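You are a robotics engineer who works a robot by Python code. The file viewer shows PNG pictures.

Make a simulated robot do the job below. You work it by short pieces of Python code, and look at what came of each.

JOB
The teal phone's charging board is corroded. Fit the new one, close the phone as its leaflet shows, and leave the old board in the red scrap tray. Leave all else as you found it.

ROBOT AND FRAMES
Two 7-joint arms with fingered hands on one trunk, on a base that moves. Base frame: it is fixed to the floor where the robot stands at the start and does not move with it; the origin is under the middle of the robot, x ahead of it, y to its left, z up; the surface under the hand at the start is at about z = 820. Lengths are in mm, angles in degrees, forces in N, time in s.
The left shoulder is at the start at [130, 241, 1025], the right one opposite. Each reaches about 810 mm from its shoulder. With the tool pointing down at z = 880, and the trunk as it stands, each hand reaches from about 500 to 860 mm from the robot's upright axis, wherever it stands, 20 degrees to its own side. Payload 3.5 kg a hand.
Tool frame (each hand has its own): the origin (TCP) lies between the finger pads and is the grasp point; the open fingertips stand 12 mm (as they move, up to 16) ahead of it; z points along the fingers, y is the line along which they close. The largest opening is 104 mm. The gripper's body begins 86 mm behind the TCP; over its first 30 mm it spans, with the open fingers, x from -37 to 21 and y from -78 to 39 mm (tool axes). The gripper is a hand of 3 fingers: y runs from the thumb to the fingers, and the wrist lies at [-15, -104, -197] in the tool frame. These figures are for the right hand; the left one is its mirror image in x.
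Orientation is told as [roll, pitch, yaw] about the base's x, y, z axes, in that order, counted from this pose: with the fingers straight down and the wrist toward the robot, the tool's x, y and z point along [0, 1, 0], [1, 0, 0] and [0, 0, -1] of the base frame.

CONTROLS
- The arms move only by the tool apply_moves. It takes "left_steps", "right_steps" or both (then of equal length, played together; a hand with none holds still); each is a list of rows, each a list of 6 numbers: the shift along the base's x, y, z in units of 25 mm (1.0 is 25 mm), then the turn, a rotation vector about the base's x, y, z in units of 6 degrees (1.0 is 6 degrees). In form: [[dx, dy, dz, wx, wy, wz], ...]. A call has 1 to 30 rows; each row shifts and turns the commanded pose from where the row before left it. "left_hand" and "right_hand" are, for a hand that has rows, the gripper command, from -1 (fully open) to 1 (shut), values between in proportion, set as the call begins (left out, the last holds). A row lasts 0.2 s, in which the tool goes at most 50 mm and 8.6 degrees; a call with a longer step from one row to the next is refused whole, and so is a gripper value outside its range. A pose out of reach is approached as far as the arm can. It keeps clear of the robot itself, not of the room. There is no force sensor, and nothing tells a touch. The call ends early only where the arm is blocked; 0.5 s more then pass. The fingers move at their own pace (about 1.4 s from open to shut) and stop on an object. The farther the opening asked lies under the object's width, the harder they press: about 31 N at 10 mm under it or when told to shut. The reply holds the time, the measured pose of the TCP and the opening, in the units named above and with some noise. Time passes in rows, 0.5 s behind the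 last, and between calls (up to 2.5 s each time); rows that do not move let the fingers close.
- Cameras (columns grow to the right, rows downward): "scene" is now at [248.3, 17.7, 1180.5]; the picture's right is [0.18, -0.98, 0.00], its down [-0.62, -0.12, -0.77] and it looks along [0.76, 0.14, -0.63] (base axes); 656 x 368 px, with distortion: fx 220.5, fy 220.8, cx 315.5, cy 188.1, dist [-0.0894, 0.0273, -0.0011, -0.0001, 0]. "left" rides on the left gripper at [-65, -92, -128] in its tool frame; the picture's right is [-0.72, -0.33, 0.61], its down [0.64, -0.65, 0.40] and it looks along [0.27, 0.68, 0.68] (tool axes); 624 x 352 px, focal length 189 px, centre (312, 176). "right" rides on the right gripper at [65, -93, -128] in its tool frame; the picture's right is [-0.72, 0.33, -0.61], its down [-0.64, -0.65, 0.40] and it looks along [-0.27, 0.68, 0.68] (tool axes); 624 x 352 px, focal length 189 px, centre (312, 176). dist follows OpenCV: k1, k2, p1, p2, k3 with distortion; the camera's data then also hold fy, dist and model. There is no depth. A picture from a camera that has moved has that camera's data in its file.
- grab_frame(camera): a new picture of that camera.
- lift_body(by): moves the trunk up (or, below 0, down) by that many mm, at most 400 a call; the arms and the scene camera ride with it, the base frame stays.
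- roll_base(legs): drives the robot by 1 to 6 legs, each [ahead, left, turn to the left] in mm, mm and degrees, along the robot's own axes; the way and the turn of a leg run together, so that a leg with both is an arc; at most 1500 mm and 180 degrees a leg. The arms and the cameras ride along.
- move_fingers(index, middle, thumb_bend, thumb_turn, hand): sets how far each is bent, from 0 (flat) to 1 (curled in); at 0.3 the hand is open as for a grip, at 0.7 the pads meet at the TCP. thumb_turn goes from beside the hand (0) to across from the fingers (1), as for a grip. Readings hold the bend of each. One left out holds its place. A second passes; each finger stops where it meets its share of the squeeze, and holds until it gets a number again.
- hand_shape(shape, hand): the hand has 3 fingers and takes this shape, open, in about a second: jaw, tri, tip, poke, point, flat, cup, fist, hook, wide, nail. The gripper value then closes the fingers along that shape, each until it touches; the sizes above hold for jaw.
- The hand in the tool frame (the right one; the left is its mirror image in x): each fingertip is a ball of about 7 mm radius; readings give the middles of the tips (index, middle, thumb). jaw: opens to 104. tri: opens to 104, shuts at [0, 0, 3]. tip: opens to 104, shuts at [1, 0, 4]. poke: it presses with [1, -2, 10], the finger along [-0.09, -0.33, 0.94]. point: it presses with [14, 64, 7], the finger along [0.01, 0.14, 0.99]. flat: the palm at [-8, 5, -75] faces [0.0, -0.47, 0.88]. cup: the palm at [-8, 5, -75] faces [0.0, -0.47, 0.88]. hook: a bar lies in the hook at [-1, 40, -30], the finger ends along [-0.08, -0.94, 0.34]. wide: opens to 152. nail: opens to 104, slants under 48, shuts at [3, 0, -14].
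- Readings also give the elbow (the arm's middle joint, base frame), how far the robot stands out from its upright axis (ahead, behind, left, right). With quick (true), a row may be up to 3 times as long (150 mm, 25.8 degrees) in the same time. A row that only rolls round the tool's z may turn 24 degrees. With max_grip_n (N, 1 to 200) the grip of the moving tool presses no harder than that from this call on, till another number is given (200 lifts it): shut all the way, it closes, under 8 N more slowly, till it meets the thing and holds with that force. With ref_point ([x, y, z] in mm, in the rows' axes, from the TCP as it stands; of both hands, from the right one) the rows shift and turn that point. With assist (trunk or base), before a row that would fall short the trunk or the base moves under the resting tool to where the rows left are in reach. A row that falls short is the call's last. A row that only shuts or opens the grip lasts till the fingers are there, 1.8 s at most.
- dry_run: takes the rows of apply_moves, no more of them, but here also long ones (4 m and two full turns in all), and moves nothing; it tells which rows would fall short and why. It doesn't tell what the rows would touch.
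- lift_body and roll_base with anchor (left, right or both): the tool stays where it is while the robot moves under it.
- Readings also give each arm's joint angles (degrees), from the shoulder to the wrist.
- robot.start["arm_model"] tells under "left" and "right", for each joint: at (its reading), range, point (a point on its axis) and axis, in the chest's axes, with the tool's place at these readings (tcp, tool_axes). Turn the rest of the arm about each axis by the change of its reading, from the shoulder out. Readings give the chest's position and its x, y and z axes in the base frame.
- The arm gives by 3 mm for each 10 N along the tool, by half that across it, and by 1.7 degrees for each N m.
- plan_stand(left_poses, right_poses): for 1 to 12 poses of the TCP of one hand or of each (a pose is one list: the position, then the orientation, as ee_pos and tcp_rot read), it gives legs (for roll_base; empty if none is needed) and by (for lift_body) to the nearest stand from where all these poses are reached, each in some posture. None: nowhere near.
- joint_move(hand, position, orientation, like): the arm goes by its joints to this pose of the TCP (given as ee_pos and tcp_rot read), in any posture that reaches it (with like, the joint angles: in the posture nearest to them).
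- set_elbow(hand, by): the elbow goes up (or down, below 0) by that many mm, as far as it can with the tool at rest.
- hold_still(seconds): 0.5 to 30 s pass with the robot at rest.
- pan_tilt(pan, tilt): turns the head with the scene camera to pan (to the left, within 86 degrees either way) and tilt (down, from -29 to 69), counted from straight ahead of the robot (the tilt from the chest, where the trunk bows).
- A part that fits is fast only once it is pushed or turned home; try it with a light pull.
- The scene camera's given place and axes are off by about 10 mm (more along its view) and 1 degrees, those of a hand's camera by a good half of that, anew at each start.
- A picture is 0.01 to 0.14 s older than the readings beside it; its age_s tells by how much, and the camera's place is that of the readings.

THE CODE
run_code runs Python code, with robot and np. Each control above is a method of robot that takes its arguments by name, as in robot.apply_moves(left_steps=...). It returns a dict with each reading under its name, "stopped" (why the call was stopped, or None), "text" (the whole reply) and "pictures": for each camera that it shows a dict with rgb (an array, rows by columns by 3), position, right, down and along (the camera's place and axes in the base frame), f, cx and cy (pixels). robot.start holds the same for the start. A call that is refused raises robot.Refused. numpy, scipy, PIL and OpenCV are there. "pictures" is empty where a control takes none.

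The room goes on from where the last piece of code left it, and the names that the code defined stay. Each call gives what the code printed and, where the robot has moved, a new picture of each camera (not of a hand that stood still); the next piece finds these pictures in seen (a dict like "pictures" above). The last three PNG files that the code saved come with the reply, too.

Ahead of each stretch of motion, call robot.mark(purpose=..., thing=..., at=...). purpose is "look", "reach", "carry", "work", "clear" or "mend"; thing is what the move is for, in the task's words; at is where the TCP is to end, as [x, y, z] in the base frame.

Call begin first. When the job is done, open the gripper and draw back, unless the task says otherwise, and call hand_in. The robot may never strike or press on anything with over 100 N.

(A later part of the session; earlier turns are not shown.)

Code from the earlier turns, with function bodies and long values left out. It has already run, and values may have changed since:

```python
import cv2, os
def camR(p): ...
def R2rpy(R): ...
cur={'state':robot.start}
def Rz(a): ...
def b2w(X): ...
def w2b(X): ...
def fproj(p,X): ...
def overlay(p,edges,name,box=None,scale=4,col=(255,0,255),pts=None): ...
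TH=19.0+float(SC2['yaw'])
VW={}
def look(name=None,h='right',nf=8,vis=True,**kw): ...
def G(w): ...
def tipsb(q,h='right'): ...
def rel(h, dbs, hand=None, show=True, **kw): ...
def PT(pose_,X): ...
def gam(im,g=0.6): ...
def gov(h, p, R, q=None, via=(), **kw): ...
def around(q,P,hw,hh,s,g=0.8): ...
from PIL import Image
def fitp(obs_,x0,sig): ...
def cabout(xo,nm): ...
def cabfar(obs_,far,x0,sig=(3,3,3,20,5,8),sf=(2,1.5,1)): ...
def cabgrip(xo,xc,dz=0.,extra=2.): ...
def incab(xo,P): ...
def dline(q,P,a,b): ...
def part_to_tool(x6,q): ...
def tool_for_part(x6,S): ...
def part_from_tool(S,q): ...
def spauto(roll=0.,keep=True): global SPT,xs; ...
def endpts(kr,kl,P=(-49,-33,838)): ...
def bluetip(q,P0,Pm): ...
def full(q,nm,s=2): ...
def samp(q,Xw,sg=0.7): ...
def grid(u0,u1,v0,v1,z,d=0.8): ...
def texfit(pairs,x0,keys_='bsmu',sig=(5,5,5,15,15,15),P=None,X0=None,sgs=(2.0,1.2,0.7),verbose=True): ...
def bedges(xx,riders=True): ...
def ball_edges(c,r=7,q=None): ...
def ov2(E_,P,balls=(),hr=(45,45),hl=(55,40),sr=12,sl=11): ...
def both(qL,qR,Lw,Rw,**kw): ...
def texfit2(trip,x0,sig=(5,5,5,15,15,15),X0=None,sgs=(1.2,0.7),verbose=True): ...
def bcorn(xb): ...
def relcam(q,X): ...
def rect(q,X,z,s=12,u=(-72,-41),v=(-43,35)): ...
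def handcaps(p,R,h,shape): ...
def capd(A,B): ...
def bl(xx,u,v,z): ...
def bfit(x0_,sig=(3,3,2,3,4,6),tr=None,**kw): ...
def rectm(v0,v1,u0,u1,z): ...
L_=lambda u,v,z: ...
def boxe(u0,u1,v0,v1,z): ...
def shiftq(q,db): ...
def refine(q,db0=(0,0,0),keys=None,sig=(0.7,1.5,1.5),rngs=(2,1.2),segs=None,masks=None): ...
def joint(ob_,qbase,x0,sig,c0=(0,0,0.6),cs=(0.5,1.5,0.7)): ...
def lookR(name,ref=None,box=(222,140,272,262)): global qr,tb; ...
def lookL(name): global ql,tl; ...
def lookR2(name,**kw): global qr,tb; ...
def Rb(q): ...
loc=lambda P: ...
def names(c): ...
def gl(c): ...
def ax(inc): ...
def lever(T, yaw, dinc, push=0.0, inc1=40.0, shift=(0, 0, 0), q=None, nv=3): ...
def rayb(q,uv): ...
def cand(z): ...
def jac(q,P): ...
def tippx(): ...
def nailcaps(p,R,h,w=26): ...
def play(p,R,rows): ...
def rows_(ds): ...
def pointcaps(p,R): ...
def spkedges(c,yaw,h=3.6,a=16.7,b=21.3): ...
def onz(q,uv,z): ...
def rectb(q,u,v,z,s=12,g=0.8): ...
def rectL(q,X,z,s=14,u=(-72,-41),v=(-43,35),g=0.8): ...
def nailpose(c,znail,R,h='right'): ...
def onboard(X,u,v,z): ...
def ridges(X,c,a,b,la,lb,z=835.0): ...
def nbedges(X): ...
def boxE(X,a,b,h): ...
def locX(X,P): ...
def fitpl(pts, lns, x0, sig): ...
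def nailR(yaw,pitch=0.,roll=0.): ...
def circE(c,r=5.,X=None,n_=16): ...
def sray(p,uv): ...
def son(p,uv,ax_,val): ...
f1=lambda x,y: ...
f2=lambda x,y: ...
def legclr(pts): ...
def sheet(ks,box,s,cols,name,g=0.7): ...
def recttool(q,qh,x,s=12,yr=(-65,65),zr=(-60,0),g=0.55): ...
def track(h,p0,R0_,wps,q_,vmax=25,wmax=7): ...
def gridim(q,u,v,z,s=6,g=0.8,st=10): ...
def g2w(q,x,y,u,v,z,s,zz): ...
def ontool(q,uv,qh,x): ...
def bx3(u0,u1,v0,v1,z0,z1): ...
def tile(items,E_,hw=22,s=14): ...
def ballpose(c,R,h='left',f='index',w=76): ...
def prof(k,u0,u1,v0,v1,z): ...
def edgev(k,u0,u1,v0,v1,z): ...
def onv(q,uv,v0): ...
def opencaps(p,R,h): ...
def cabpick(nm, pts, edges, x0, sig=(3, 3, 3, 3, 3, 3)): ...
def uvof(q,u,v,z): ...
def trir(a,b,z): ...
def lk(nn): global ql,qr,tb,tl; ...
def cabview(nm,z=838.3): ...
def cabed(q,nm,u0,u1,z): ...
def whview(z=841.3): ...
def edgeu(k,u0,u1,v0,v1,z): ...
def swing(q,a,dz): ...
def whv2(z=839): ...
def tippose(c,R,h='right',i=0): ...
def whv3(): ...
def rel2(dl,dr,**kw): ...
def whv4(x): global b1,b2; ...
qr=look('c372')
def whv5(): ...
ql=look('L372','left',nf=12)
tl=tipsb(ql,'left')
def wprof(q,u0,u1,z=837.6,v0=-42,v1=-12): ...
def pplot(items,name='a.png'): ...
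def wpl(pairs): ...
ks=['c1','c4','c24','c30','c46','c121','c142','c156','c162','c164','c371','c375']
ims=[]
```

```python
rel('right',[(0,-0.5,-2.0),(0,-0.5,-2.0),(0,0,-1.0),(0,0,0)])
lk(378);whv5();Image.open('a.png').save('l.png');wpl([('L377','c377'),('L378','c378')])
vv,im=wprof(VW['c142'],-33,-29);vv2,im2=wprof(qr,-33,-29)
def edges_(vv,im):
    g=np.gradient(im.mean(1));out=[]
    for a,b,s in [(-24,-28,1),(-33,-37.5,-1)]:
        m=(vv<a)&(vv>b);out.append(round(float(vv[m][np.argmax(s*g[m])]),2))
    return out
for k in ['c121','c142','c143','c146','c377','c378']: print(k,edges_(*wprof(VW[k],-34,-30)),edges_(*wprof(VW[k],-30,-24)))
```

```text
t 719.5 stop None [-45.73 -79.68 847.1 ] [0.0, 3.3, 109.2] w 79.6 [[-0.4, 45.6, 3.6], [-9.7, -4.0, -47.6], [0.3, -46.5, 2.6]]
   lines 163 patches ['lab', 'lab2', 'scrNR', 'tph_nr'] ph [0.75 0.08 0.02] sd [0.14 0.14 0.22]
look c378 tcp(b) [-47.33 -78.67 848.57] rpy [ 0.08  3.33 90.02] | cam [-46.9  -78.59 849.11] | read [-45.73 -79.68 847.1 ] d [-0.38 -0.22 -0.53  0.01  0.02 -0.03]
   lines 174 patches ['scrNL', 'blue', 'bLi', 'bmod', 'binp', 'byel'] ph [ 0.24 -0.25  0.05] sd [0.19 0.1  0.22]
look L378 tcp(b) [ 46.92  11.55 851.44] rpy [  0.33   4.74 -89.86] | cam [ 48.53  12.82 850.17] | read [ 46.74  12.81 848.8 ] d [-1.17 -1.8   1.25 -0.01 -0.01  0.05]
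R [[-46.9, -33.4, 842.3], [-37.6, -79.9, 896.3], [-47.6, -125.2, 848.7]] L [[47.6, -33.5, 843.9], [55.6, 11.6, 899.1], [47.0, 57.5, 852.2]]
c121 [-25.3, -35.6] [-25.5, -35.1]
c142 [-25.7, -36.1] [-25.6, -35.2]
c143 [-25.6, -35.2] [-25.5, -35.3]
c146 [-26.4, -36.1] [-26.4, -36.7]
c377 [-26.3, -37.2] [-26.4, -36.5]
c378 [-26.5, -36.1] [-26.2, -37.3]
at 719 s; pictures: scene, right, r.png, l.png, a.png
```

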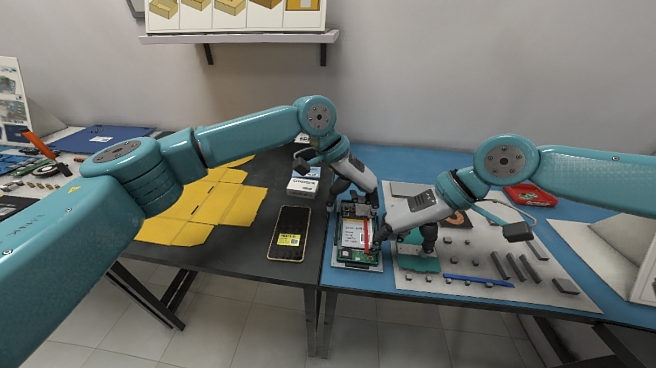

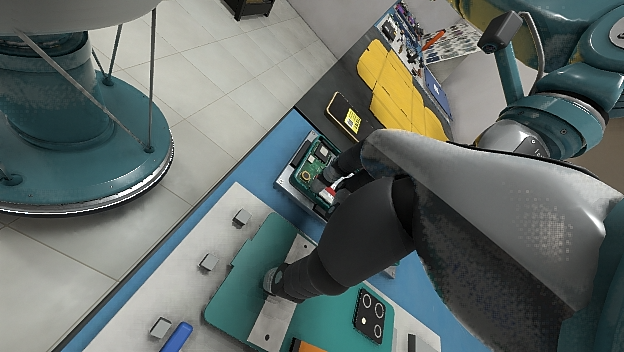

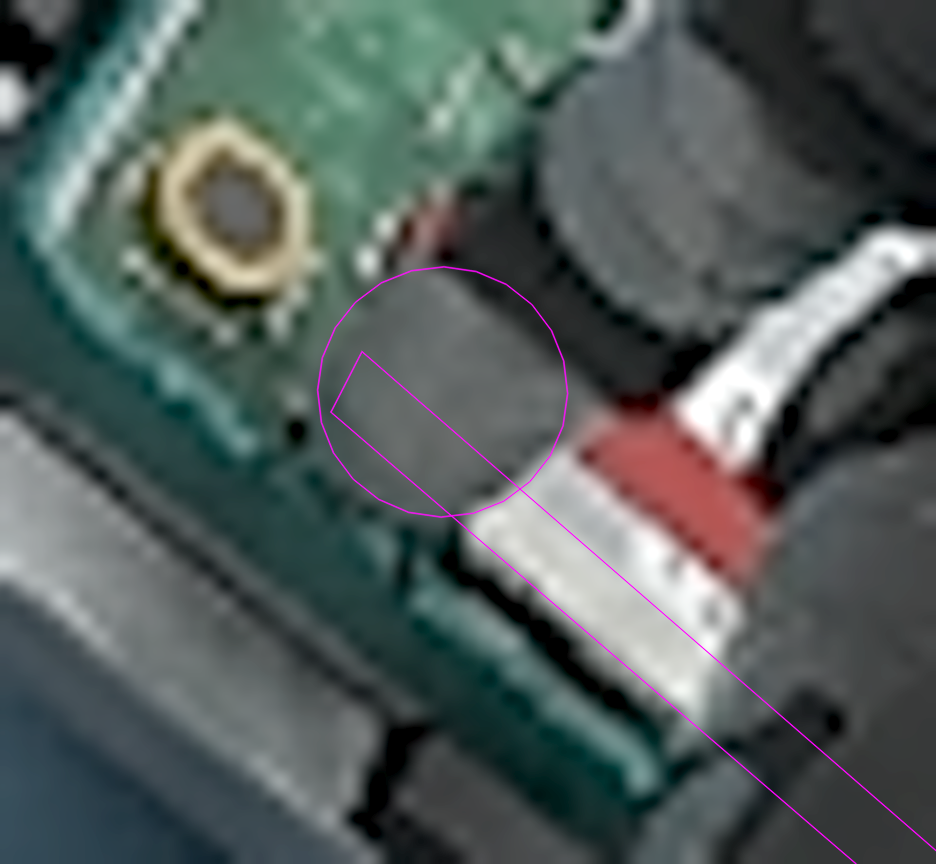

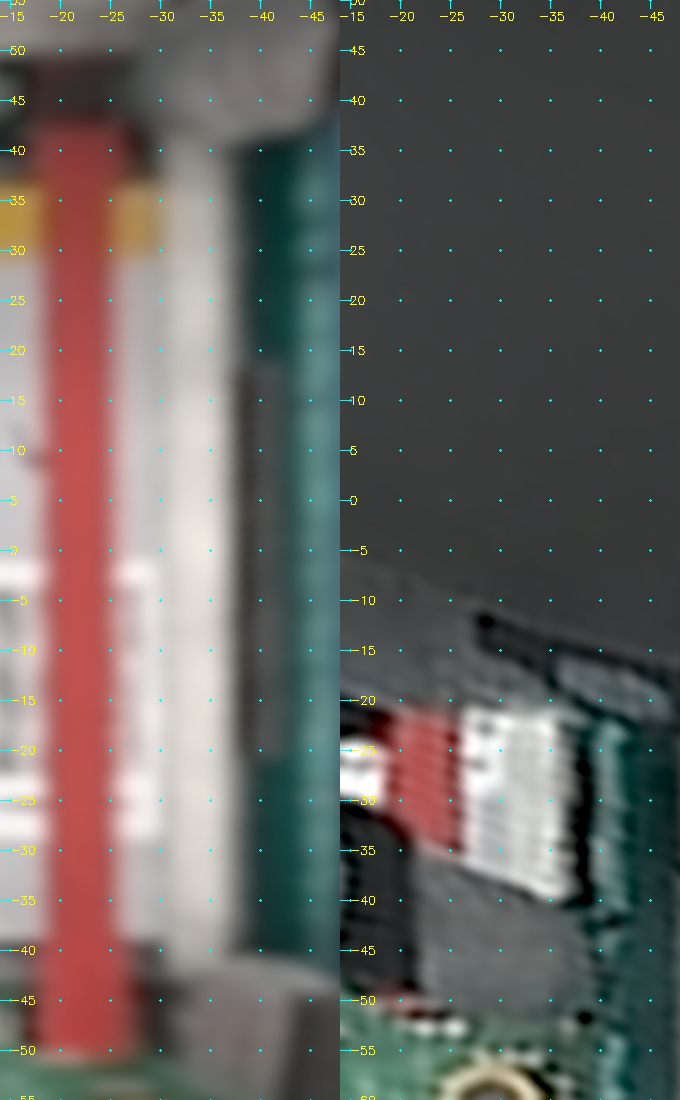

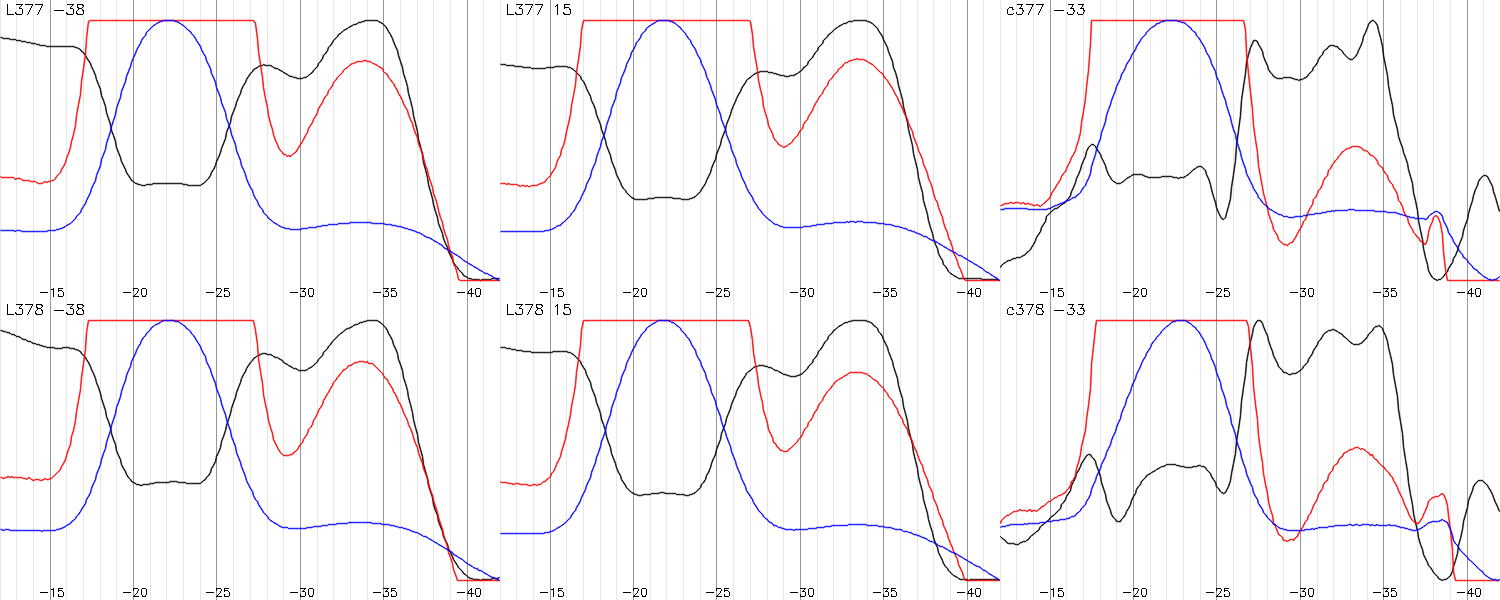

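```python
R_=nailR(90,4);pR_=ballpose((-47.8,-22.3,850),R_,'right')+[0,0,5.5]
RL_=nailR(-90,5);pL_=ballpose((49.7,22.3,852),RL_)+[0,0,5.5]
r=both(ql,qr,[(ql['tcp']+[0,0,16],ql['Rt']),(pL_,RL_)],[(qr['tcp']+[0,0,13],qr['Rt']),(pR_,R_)],vL=22,vR=8,mark=('reach','blue camera module','left'))
lk(379);whv5()
_,b2=around(ql,np.array([50,15,840.]),40,36,1);Image.fromarray(gam(overlay(ql,ball_edges(tl[0],7,ql),None,b2,12),0.7)).save('l.png')
for k in ['c379']: print(k,edges_(*wprof(VW[k],-34,-30)),edges_(*wprof(VW[k],-30,-24)),edges_(*wprof(VW[k],-50,-44)))
```

```text
t 720.9 stopped None
  left [675.7, 252.2, 859.1] [-0.3, 5.9, -70.8] w 77.7 nail q [106.2, 23.6, -79.3, 76.1, 104.6, -74.3, -36.6]
  right [628.1, 89.9, 859.8] [0.2, 4.2, 109.3] w 77.1 nail q [122.7, 40.1, -102.1, 104.9, 118.7, -56.9, -35.3]
   lines 153 patches ['lab2', 'scrNL', 'scrNR', 'tph_nr'] ph [0.75 0.08 0.02] sd [0.17 0.14 0.23]
look c379 tcp(b) [-47.92 -67.19 860.26] rpy [ 0.08  4.26 89.9 ] | cam [-47.74 -67.17 859.63] | read [-47.09 -68.4  859.8 ] d [-0.24 -0.06  0.62 -0.01 -0.03  0.  ]
   lines 132 patches ['lab', 'scrNL', 'tph_nr', 'bLi', 'bmod', 'binp', 'byel'] ph [ 0.68 -0.3   0.1 ] sd [0.18 0.12 0.24]
look L379 tcp(b) [ 51.16  68.06 861.86] rpy [ -0.43   5.97 -90.  ] | cam [ 50.23  68.93 860.93] | read [ 51.36  69.13 859.1 ] d [ 1.13 -0.6   0.95  0.04 -0.01  0.  ]
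R [[-47.5, -22.6, 853.4], [-38.2, -67.7, 908.0], [-48.3, -113.8, 861.1]] L [[51.2, 24.2, 853.0], [60.5, 67.1, 909.4], [51.3, 114.0, 863.7]]
c379 [-26.4, -36.1] [-26.3, -36.6] [-24.8, -36.2]
at 721 s; pictures: scene, right, left, r.png, a.png, l.png
```

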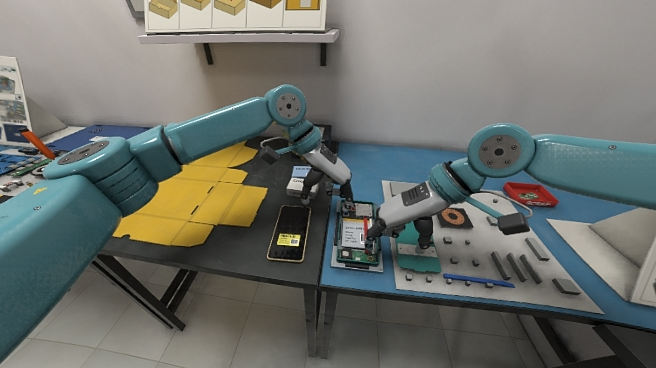

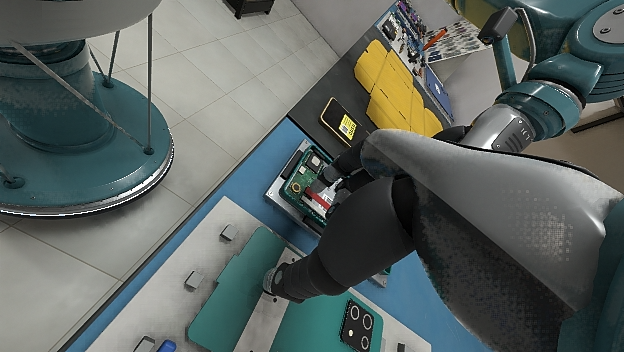

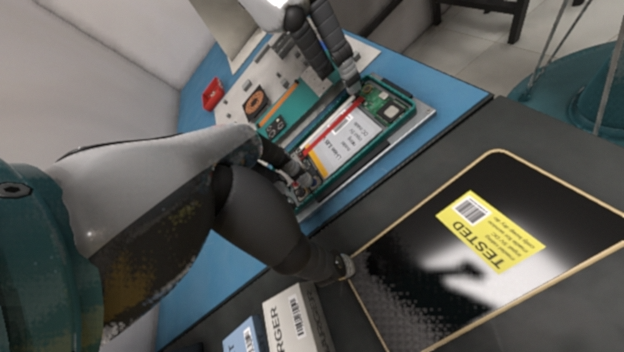

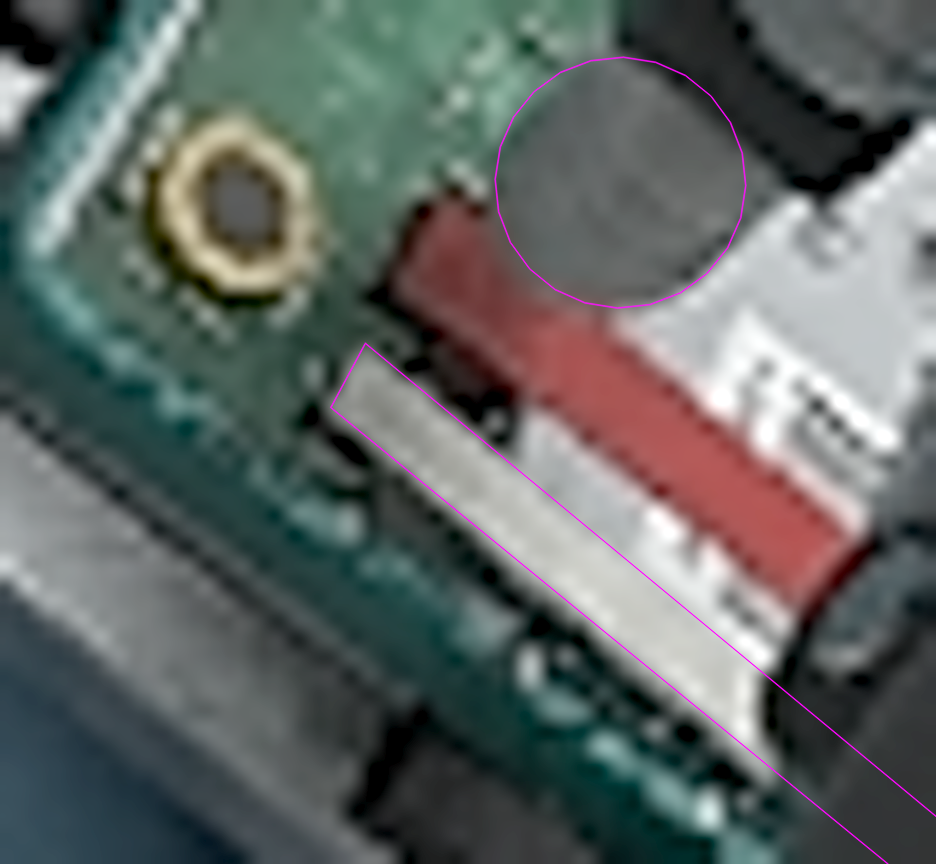

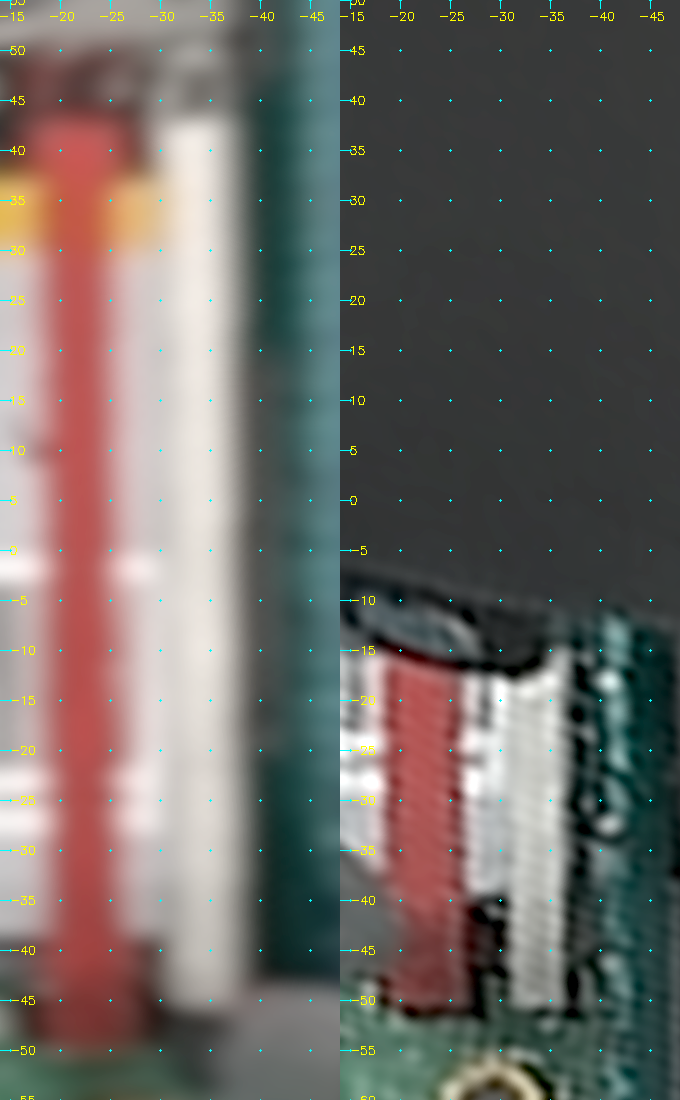

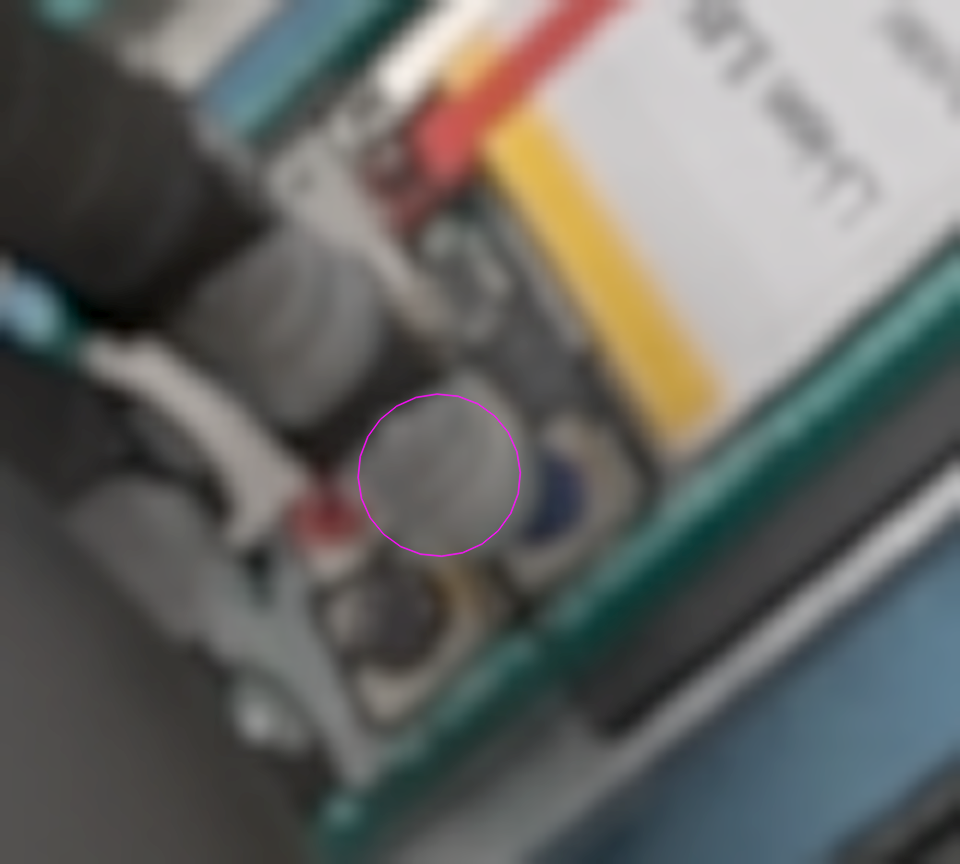

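```python
robot.mark(purpose='work',thing='red cable and blue camera module',at=[float(v) for v in qr['tcp']+[0,0,-15]])
rel2([(-1.4,-1.8,-4.5),(0,0,-3.5),(0,0,-3),(0,0,-2.5),(0,0,-1.5),(0,0,0)],[(-0.2,0.3,-5),(0,0,-4),(0,0,-3),(0,0,-2),(0,0,-1.5),(0,0,0)])
lk(380)
_,b2=around(ql,np.array([50,15,840.]),40,36,1);Image.fromarray(gam(overlay(ql,ball_edges(tl[0],7,ql),None,b2,12),0.7)).save('l.png')
Image.fromarray(gridim(VW['c379'],(-60,110),(-175,-75),835,s=6,g=0.8)).save('a.png')
```

```text
stop None
t 722.6 [ 47.8   65.29 851.8 ] [-0.1, 4.8, -70.7] w 74.8 [[1.6, 44.2, 3.7], [9.0, -4.0, -47.4], [0.2, -45.9, 3.0]] [0.41, 0.93, 0.4, 0.99]
t 722.6 [-46.99 -68.12 850.5 ] [-0.1, 3.4, 109.4] w 81.8 [[0.5, 43.8, 4.1], [-9.7, -4.0, -47.6], [0.3, -46.5, 2.6]] [0.41, 0.93, 0.39, 0.99]
   lines 155 patches ['lab2', 'scrNL', 'scrNR', 'tph_nr'] ph [0.75 0.08 0.02] sd [0.16 0.14 0.26]
look c380 tcp(b) [-48.44 -66.5  850.74] rpy [-0.27  3.36 89.93] | cam [-49.13 -66.37 851.27] | read [-46.99 -68.12 850.5 ] d [ 0.64  0.14 -0.52 -0.02 -0.03  0.  ]
   lines 141 patches ['lab', 'scrNL', 'tph_nr', 'bLi', 'bmod', 'binp', 'byel'] ph [ 0.78 -0.45  0.14] sd [0.17 0.11 0.23]
look L380 tcp(b) [ 47.54  63.9  854.83] rpy [ -0.1    4.93 -90.01] | cam [ 46.65  65.52 853.06] | read [ 47.8   65.29 851.8 ] d [ 1.17 -1.38  1.7   0.01 -0.06  0.07]
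R [[-48.9, -23.0, 844.1], [-39.0, -67.7, 898.5], [-48.8, -113.1, 850.9]] L [[49.1, 20.2, 847.4], [56.6, 63.8, 902.4], [47.7, 109.9, 855.8]]
at 723 s; pictures: scene, right, left, l.png, a.png
```

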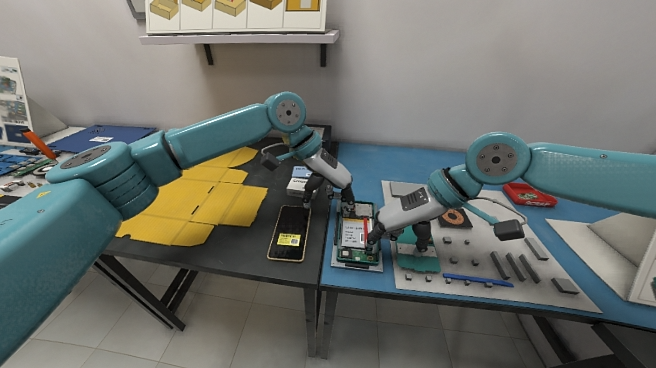

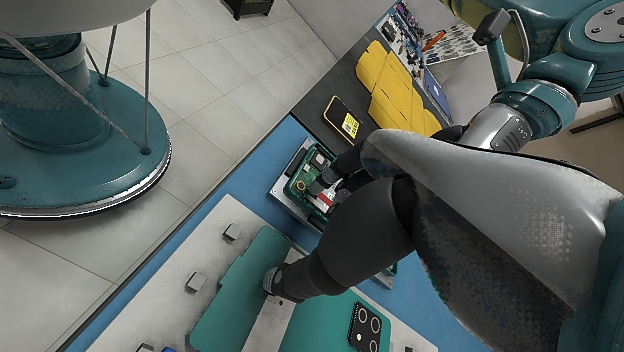

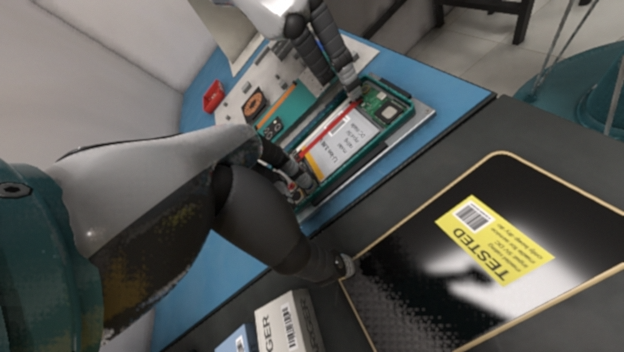

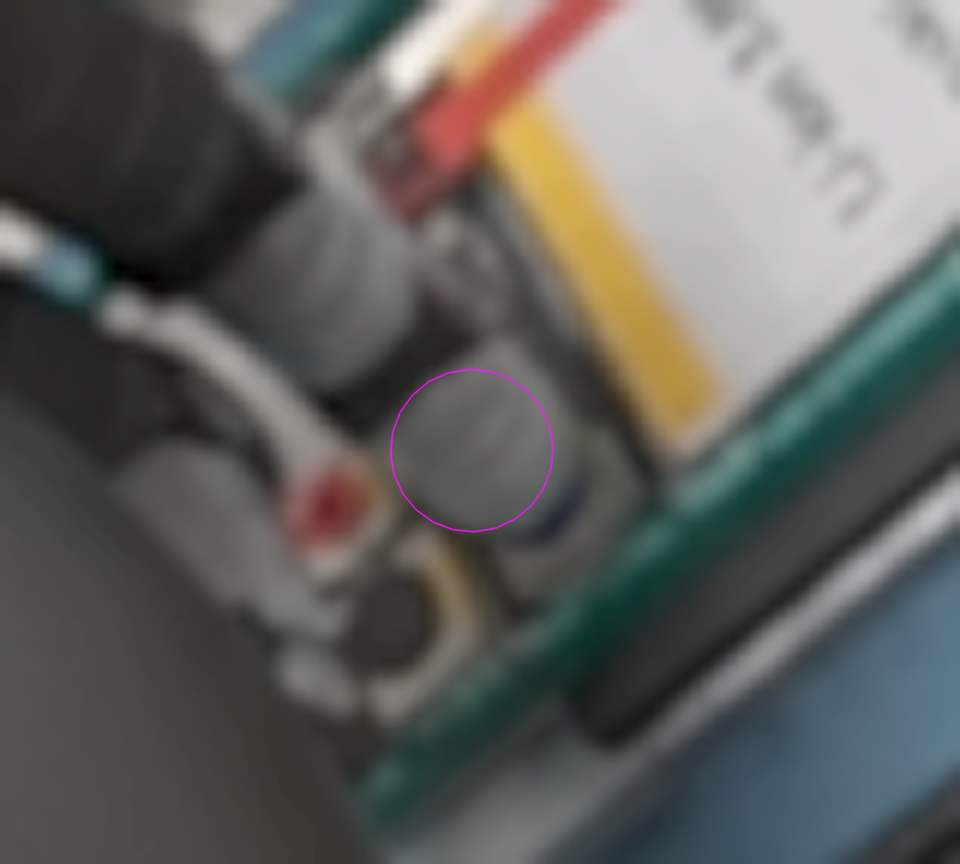

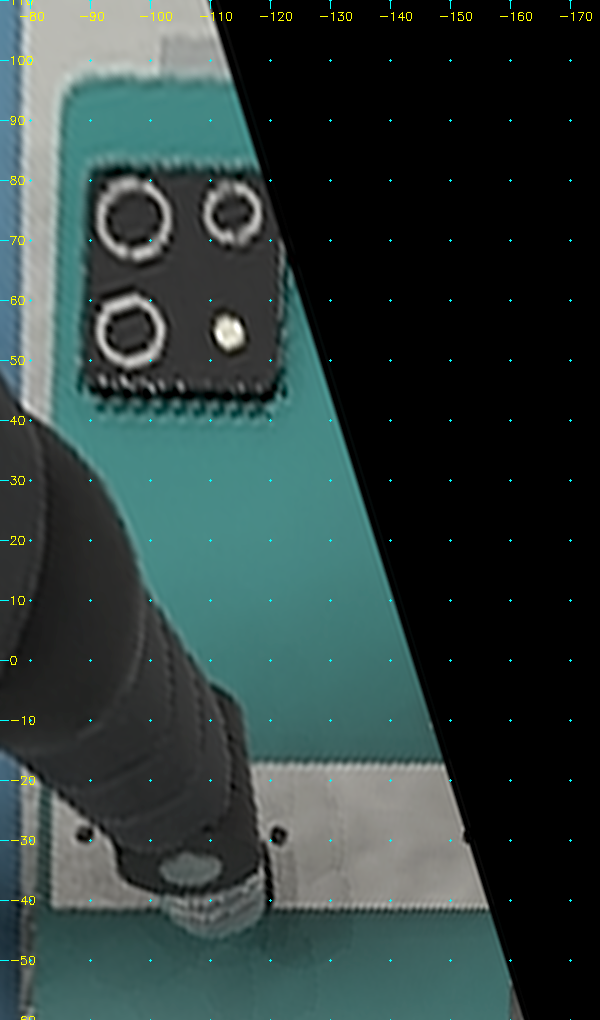

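```python
P=b2w(np.array([[-5,-148,837.],[90,-148,837.]]));L=[]
for k,q in VW.items():
    try: t=q['state']['time_s']
    except: continue
    if t<350: continue
    uv=fproj(q,P);d=np.linalg.norm(P-q['position'],axis=1);zc=((P-q['position'])@camR(q))[:,2]
    ok=(uv[:,0]>10)&(uv[:,0]<614)&(uv[:,1]>10)&(uv[:,1]<342)&(zc>30)
    if ok.all():
        im=rectb(q,(0,85),(-151,-145),835.3,2,1.0).astype(float);o=((im[...,0]-im[...,2])>40).mean()
        if o>0.85: L.append((round(float(zc.mean())),k,t,round(o,2),w2b(q['position']).round(0).tolist()))
L.sort();print(L[:14])
ims=[]
for _,k,*r in L[:8]:
    im=np.ascontiguousarray(gridim(VW[k],(-25,105),(-168,-132),835.3,s=6,g=0.8,st=10));cv2.putText(im,k,(100,770),0,0.6,(255,0,255),2);ims.append(im)
Image.fromarray(np.hstack(ims)).save('a.png')
```

```text
[(156, 'c307', 605.7, np.float64(0.98), [-98.0, -175.0, 976.0]), (157, 'c306', 604.5, np.float64(0.98), [-98.0, -175.0, 976.0]), (157, 'c308', 607.5, np.float64(0.98), [-98.0, -175.0, 976.0]), (157, 'c309', 607.5, np.float64(0.98), [-98.0, -175.0, 976.0]), (157, 'c310', 608.6, np.float64(0.98), [-98.0, -175.0, 976.0]), (157, 'c311', 610.6, np.float64(0.98), [-98.0, -175.0, 976.0]), (157, 'c312', 612.3, np.float64(0.98), [-98.0, -175.0, 976.0]), (157, 'c313', 612.3, np.float64(0.98), [-98.0, -175.0, 976.0]), (157, 'c314', 613.3, np.float64(0.98), [-98.0, -175.0, 976.0]), (157, 'c315', 615.2, np.float64(0.98), [-98.0, -175.0, 976.0]), (157, 'c316', 617.1, np.float64(0.98), [-98.0, -175.0, 976.0]), (157, 'c317', 618.0, np.float64(0.98), [-98.0, -175.0, 976.0]), (157, 'c318', 620.5, np.float64(0.98), [-98.0, -175.0, 976.0]), (157, 'c319', 622.7, np.float64(0.98), [-98.0, -175.0, 976.0])]
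at 723 s; pictures: a.png
```

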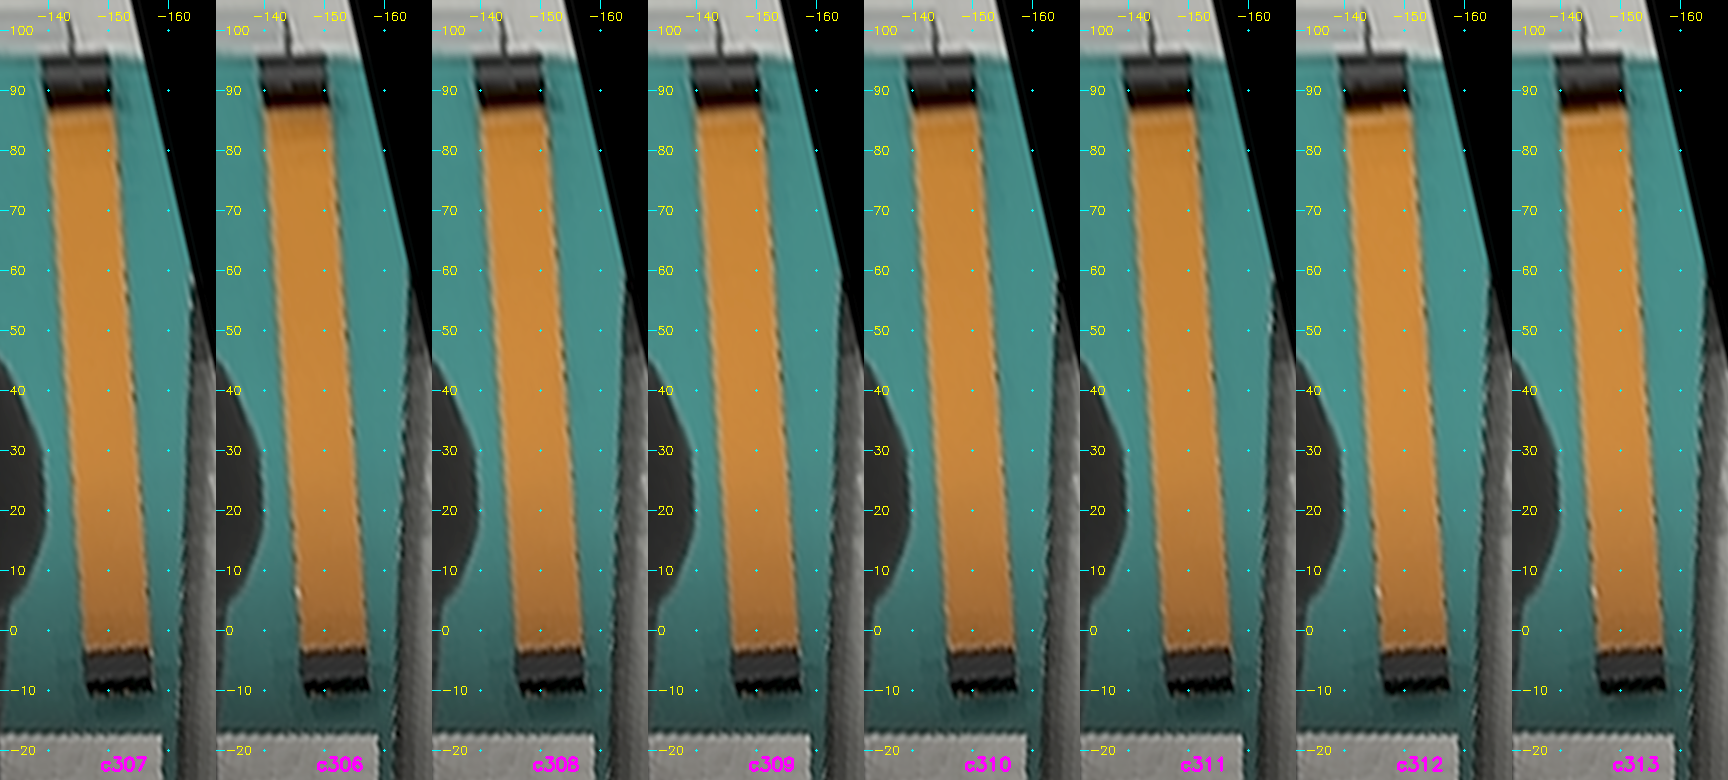

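```python
xo=np.array([40.2,-148.5,835.0,180,0,3.7])
cN=w2b(PT(xo,[-47.8,0,-2]))[0];print(cN)
Rp_=nailR(93.7,4);pp_=nailpose(cN[:2],836.6,Rp_)
So=part_to_tool(xo,{'tcp':pp_,'Rt':Rp_})
xh=np.array([42,-128,874.,232,0,0])
Th=tool_for_part(xh,So);print('R handover',w2b(Th[0]),R2rpy(Rz(-TH)@Th[1]))
Ph=PT(xh,[7,-2.5,-0.2])[0];RLh=nailR(-90,-36);pLh=Ph-RLh@np.array([-3,0,-14.3]);print('L handover',w2b(pLh))
pLpre=pLh-RLh@np.array([0,0,30.])
print(capd(nailcaps(Th[0],Th[1],'right',8),nailcaps(pLh,RLh,'left',22)),capd(nailcaps(pp_,Rp_,'right',15),nailcaps(pLpre,RLh,'left',22)))
for c in nailcaps(Th[0],Th[1],'right',8)[5:]: print([np.round(w2b(a),0).tolist() if np.size(a)==3 else a for a in c])
for c in nailcaps(pLh,RLh,'left',22)[5:]: print([np.round(w2b(a),0).tolist() if np.size(a)==3 else a for a in c])
both(ql,qr,[(ql['tcp']+[0,0,35],ql['Rt']),(pLpre,RLh),(pLh,RLh)],[(qr['tcp']+[0,0,22],qr['Rt']),(pp_+[0,0,12],Rp_),(pp_,Rp_),(pp_+[0,0,20],Rp_),Th],dry=True)
```

```text
[  -7.5  -151.58  837.  ]
R handover [  -3.3  -123.98  870.23] [ -0. -48.  90.]
L handover [  52.   -135.02  864.52]
(np.float64(14.9), 4, 1) (np.float64(4.0), 7, 1)
[[-5.0, -142.0, 872.0], [-3.0, -174.0, 860.0], 10]
[[-3.0, -174.0, 860.0], [-3.0, -225.0, 900.0], 18]
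[[5.0, -188.0, 941.0], [5.0, -239.0, 907.0], 30]
[[5.0, -239.0, 907.0], [12.0, -340.0, 925.0], 42]
[[-68.0, -281.0, 887.0], [-73.0, -298.0, 886.0], 28]
[[-68.0, -295.0, 890.0], [-3.0, -321.0, 920.0], 14]
[[50.0, -112.0, 865.0], [52.0, -78.0, 860.0], 10]
[[52.0, -78.0, 860.0], [52.0, -43.0, 915.0], 18]
[[60.0, -87.0, 947.0], [60.0, -30.0, 924.0], 30]
[[60.0, -30.0, 924.0], [67.0, 65.0, 963.0], 42]
[[-13.0, 15.0, 913.0], [-18.0, 32.0, 916.0], 28]
[[-13.0, 28.0, 919.0], [52.0, 48.0, 954.0], 14]
DRY: 12 every row is in reach
left fingertips at the last pose, as now bent (base frame): [[758.0, 26.0, 875.0], [743.0, 93.0, 889.0], [733.0, 96.0, 824.0]]
right fingertips at the last pose, as now bent (base frame): [[678.0, 83.0, 892.0], [711.0, 19.0, 893.0], [699.0, 23.0, 828.0]]
at 723 s; pictures: scene
```

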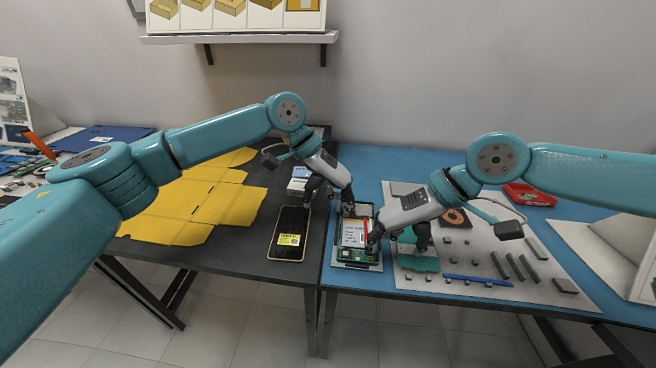

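```python
pLpre=pLh-RLh@np.array([0,0,50.])+Rz(TH)@np.array([8,10,0])
print(capd(nailcaps(pp_,Rp_,'right',15),nailcaps(pLpre,RLh,'left',22)),w2b(pLpre))
r=both(ql,qr,[(ql['tcp']+[0,0,35],ql['Rt']),(pLpre+[0,0,7],RLh)],[(qr['tcp']+[0,0,22],qr['Rt']),(pp_+Rz(TH)@np.array([-8,5,30.]),Rp_),(pp_+[0,0,13],Rp_)],vL=32,vR=25,mark=('reach','orange cable','right'),left_hand=G(22),right_hand=G(15),max_grip_n=5)
lk(381)
_,b1=around(qr,np.array([0,-150,837.]),45,40,1);Image.fromarray(gam(overlay(qr,cabout(xo,'orange'),None,b1,10),0.7)).save('r.png')
_,b2=around(ql,np.array([40,-148,837.]),55,50,1);print(b1,b2);Image.fromarray(gam(overlay(ql,cabout(xo,'orange'),None,b2,9),0.7)).save('l.png')
```

```text
(np.float64(20.0), 7, 1) [ 60.   -95.63 904.98]
t 725.4 stopped None
  left [738.1, 101.0, 902.5] [-0.1, -35.2, -70.7] w 21.1 nail q [90.4, 11.7, -62.7, 67.9, 116.0, -49.9, -52.7]
  right [699.2, 22.2, 836.1] [0.1, 5.1, 112.8] w 15.2 nail q [118.4, 45.5, -102.1, 91.7, 123.9, -66.4, -57.3]
   lines 171 patches ['lab', 'lab2', 'scrNR', 'bmod', 'binp'] ph [0.31 0.13 0.03] sd [0.14 0.13 0.13]
look c381 tcp(b) [  -4.81 -154.48  836.78] rpy [ 0.18  5.12 93.42] | cam [  -3.32 -154.58  837.5 ] | read [  -2.28 -155.76  836.1 ] d [-1.23 -0.44 -0.7   0.02  0.1  -0.02]
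   lines 178 patches [] ph [0.75 0.08 0.02] sd [0.35 0.24 0.35]
look L381 tcp(b) [ 60.75 -95.64 904.21] rpy [ -0.17 -35.13 -89.83] | cam [ 61.29 -94.88 903.35] | read [ 60.42 -94.19 902.5 ] d [-0.39 -1.05  0.93 -0.03  0.07  0.1 ]
R [[-8.3, -138.0, 849.1], [5.0, -153.6, 884.5], [-5.9, -168.2, 852.5]] L [[58.4, -102.9, 925.8], [69.8, -65.1, 940.6], [59.1, -71.4, 904.9]]
(264, 180, 354, 260) (317, 169, 427, 269)
at 725 s; pictures: scene, right, left, r.png, l.png
```

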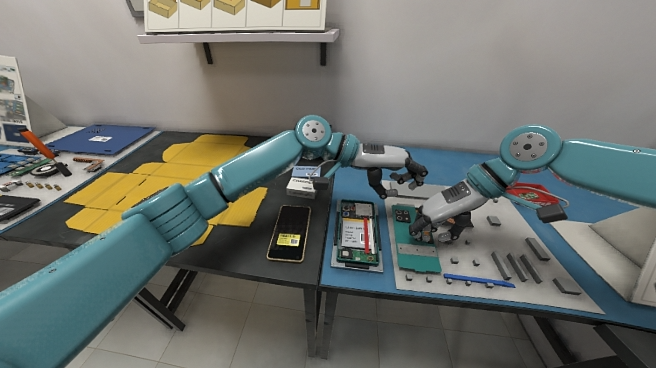

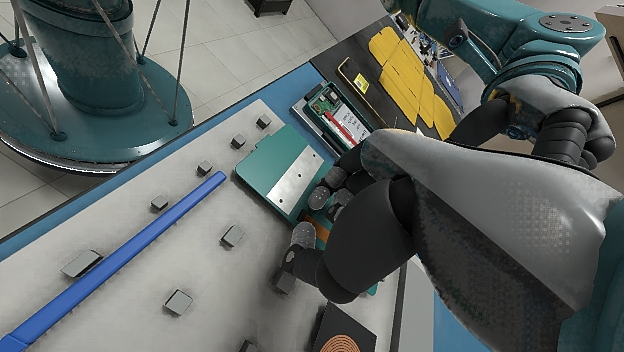

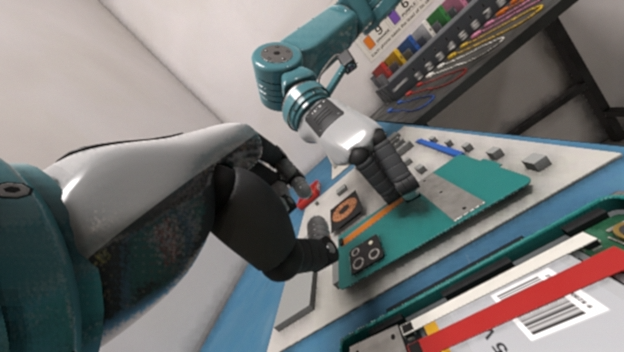

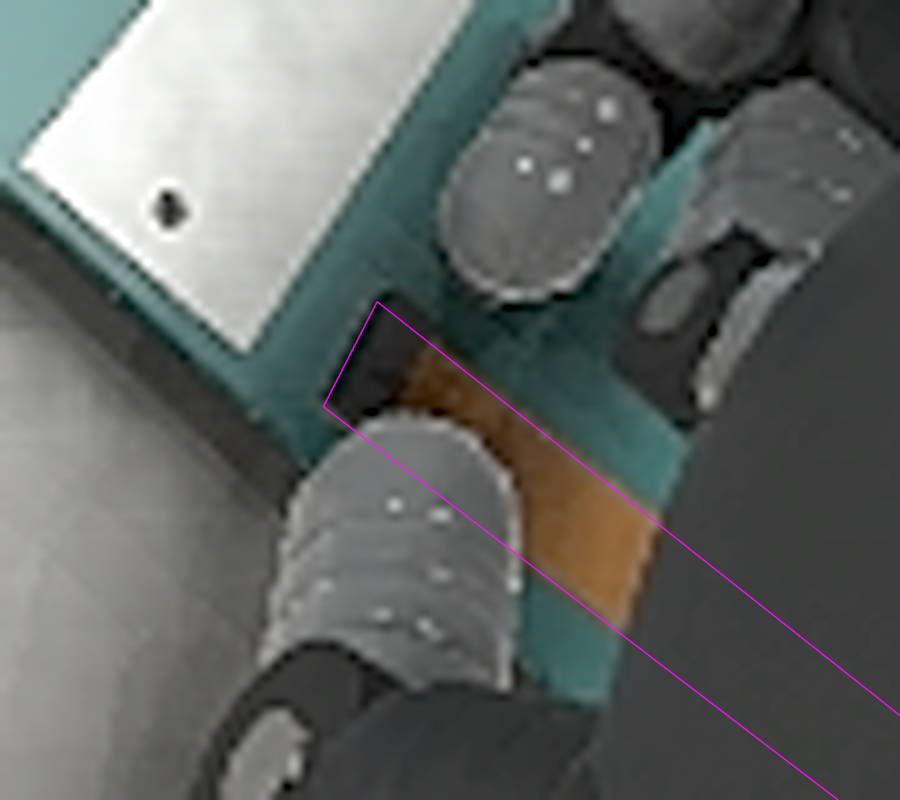

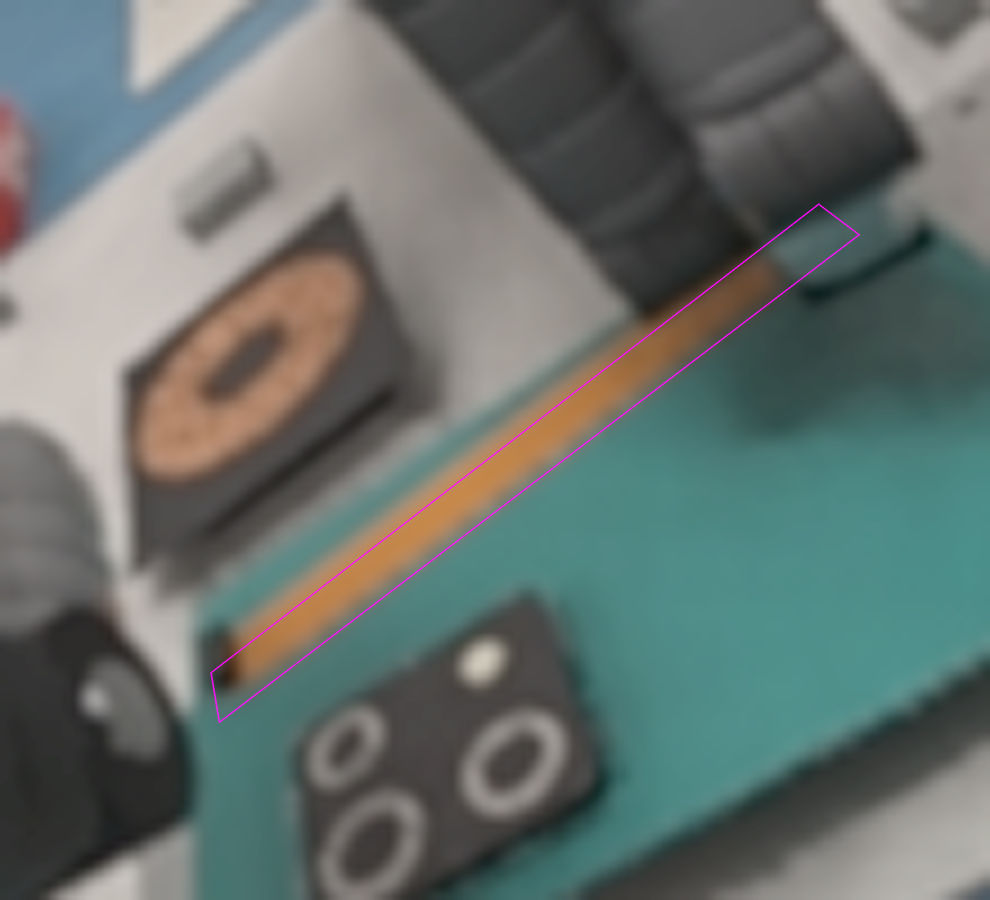

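```python
Rp_=nailR(93.7,1.0)
f_=np.array(cur['state']['right_fingertips']);mid=(f_[0]+f_[2])/2
pp_=b2w(np.array([-7.3,-151.6,843.3]))-Rp_@mid;print(w2b(pp_),w2b(pp_+f_@Rp_.T).round(1))
gov('right',pp_,Rp_,qr,vmax=4,mark=('reach','orange cable'))
qr=look('c382');tb=tipsb(qr);print(tb.round(1))
_,b1=around(qr,np.array([0,-150,837.]),35,32,1);Image.fromarray(gam(overlay(qr,cabout(xo,'orange'),None,b1,13),0.7)).save('r.png')
```

```text
[  -5.02 -151.95  829.26] [[  -8.5 -136.4  842.7]
 [   4.9 -154.5  876.9]
 [  -6.1 -166.8  843.9]]
t 726.4 [  -4.01 -150.7   828.2 ] [0.2, 1.2, 113.3] w 15.2 [[2.5, 15.5, -13.7], [-9.7, -4.0, -47.6], [2.0, -15.0, -14.4]] [0.73, 0.93, 0.5, 1.0]
   lines 168 patches ['lab', 'lab2', 'scrNR', 'bmod', 'binp'] ph [0.28 0.09 0.01] sd [0.14 0.1  0.13]
look c382 tcp(b) [  -5.48 -149.53  828.54] rpy [ 0.26  1.14 93.92] | cam [  -3.9  -150.81  829.15] | read [  -4.01 -150.7   828.2 ] d [-1.83  0.64 -0.62  0.02  0.06 -0.03]
[[  -9.  -134.   841.9]
 [   4.6 -151.9  876.2]
 [  -6.4 -164.3  843.2]]
at 726 s; pictures: scene, right, r.png
```

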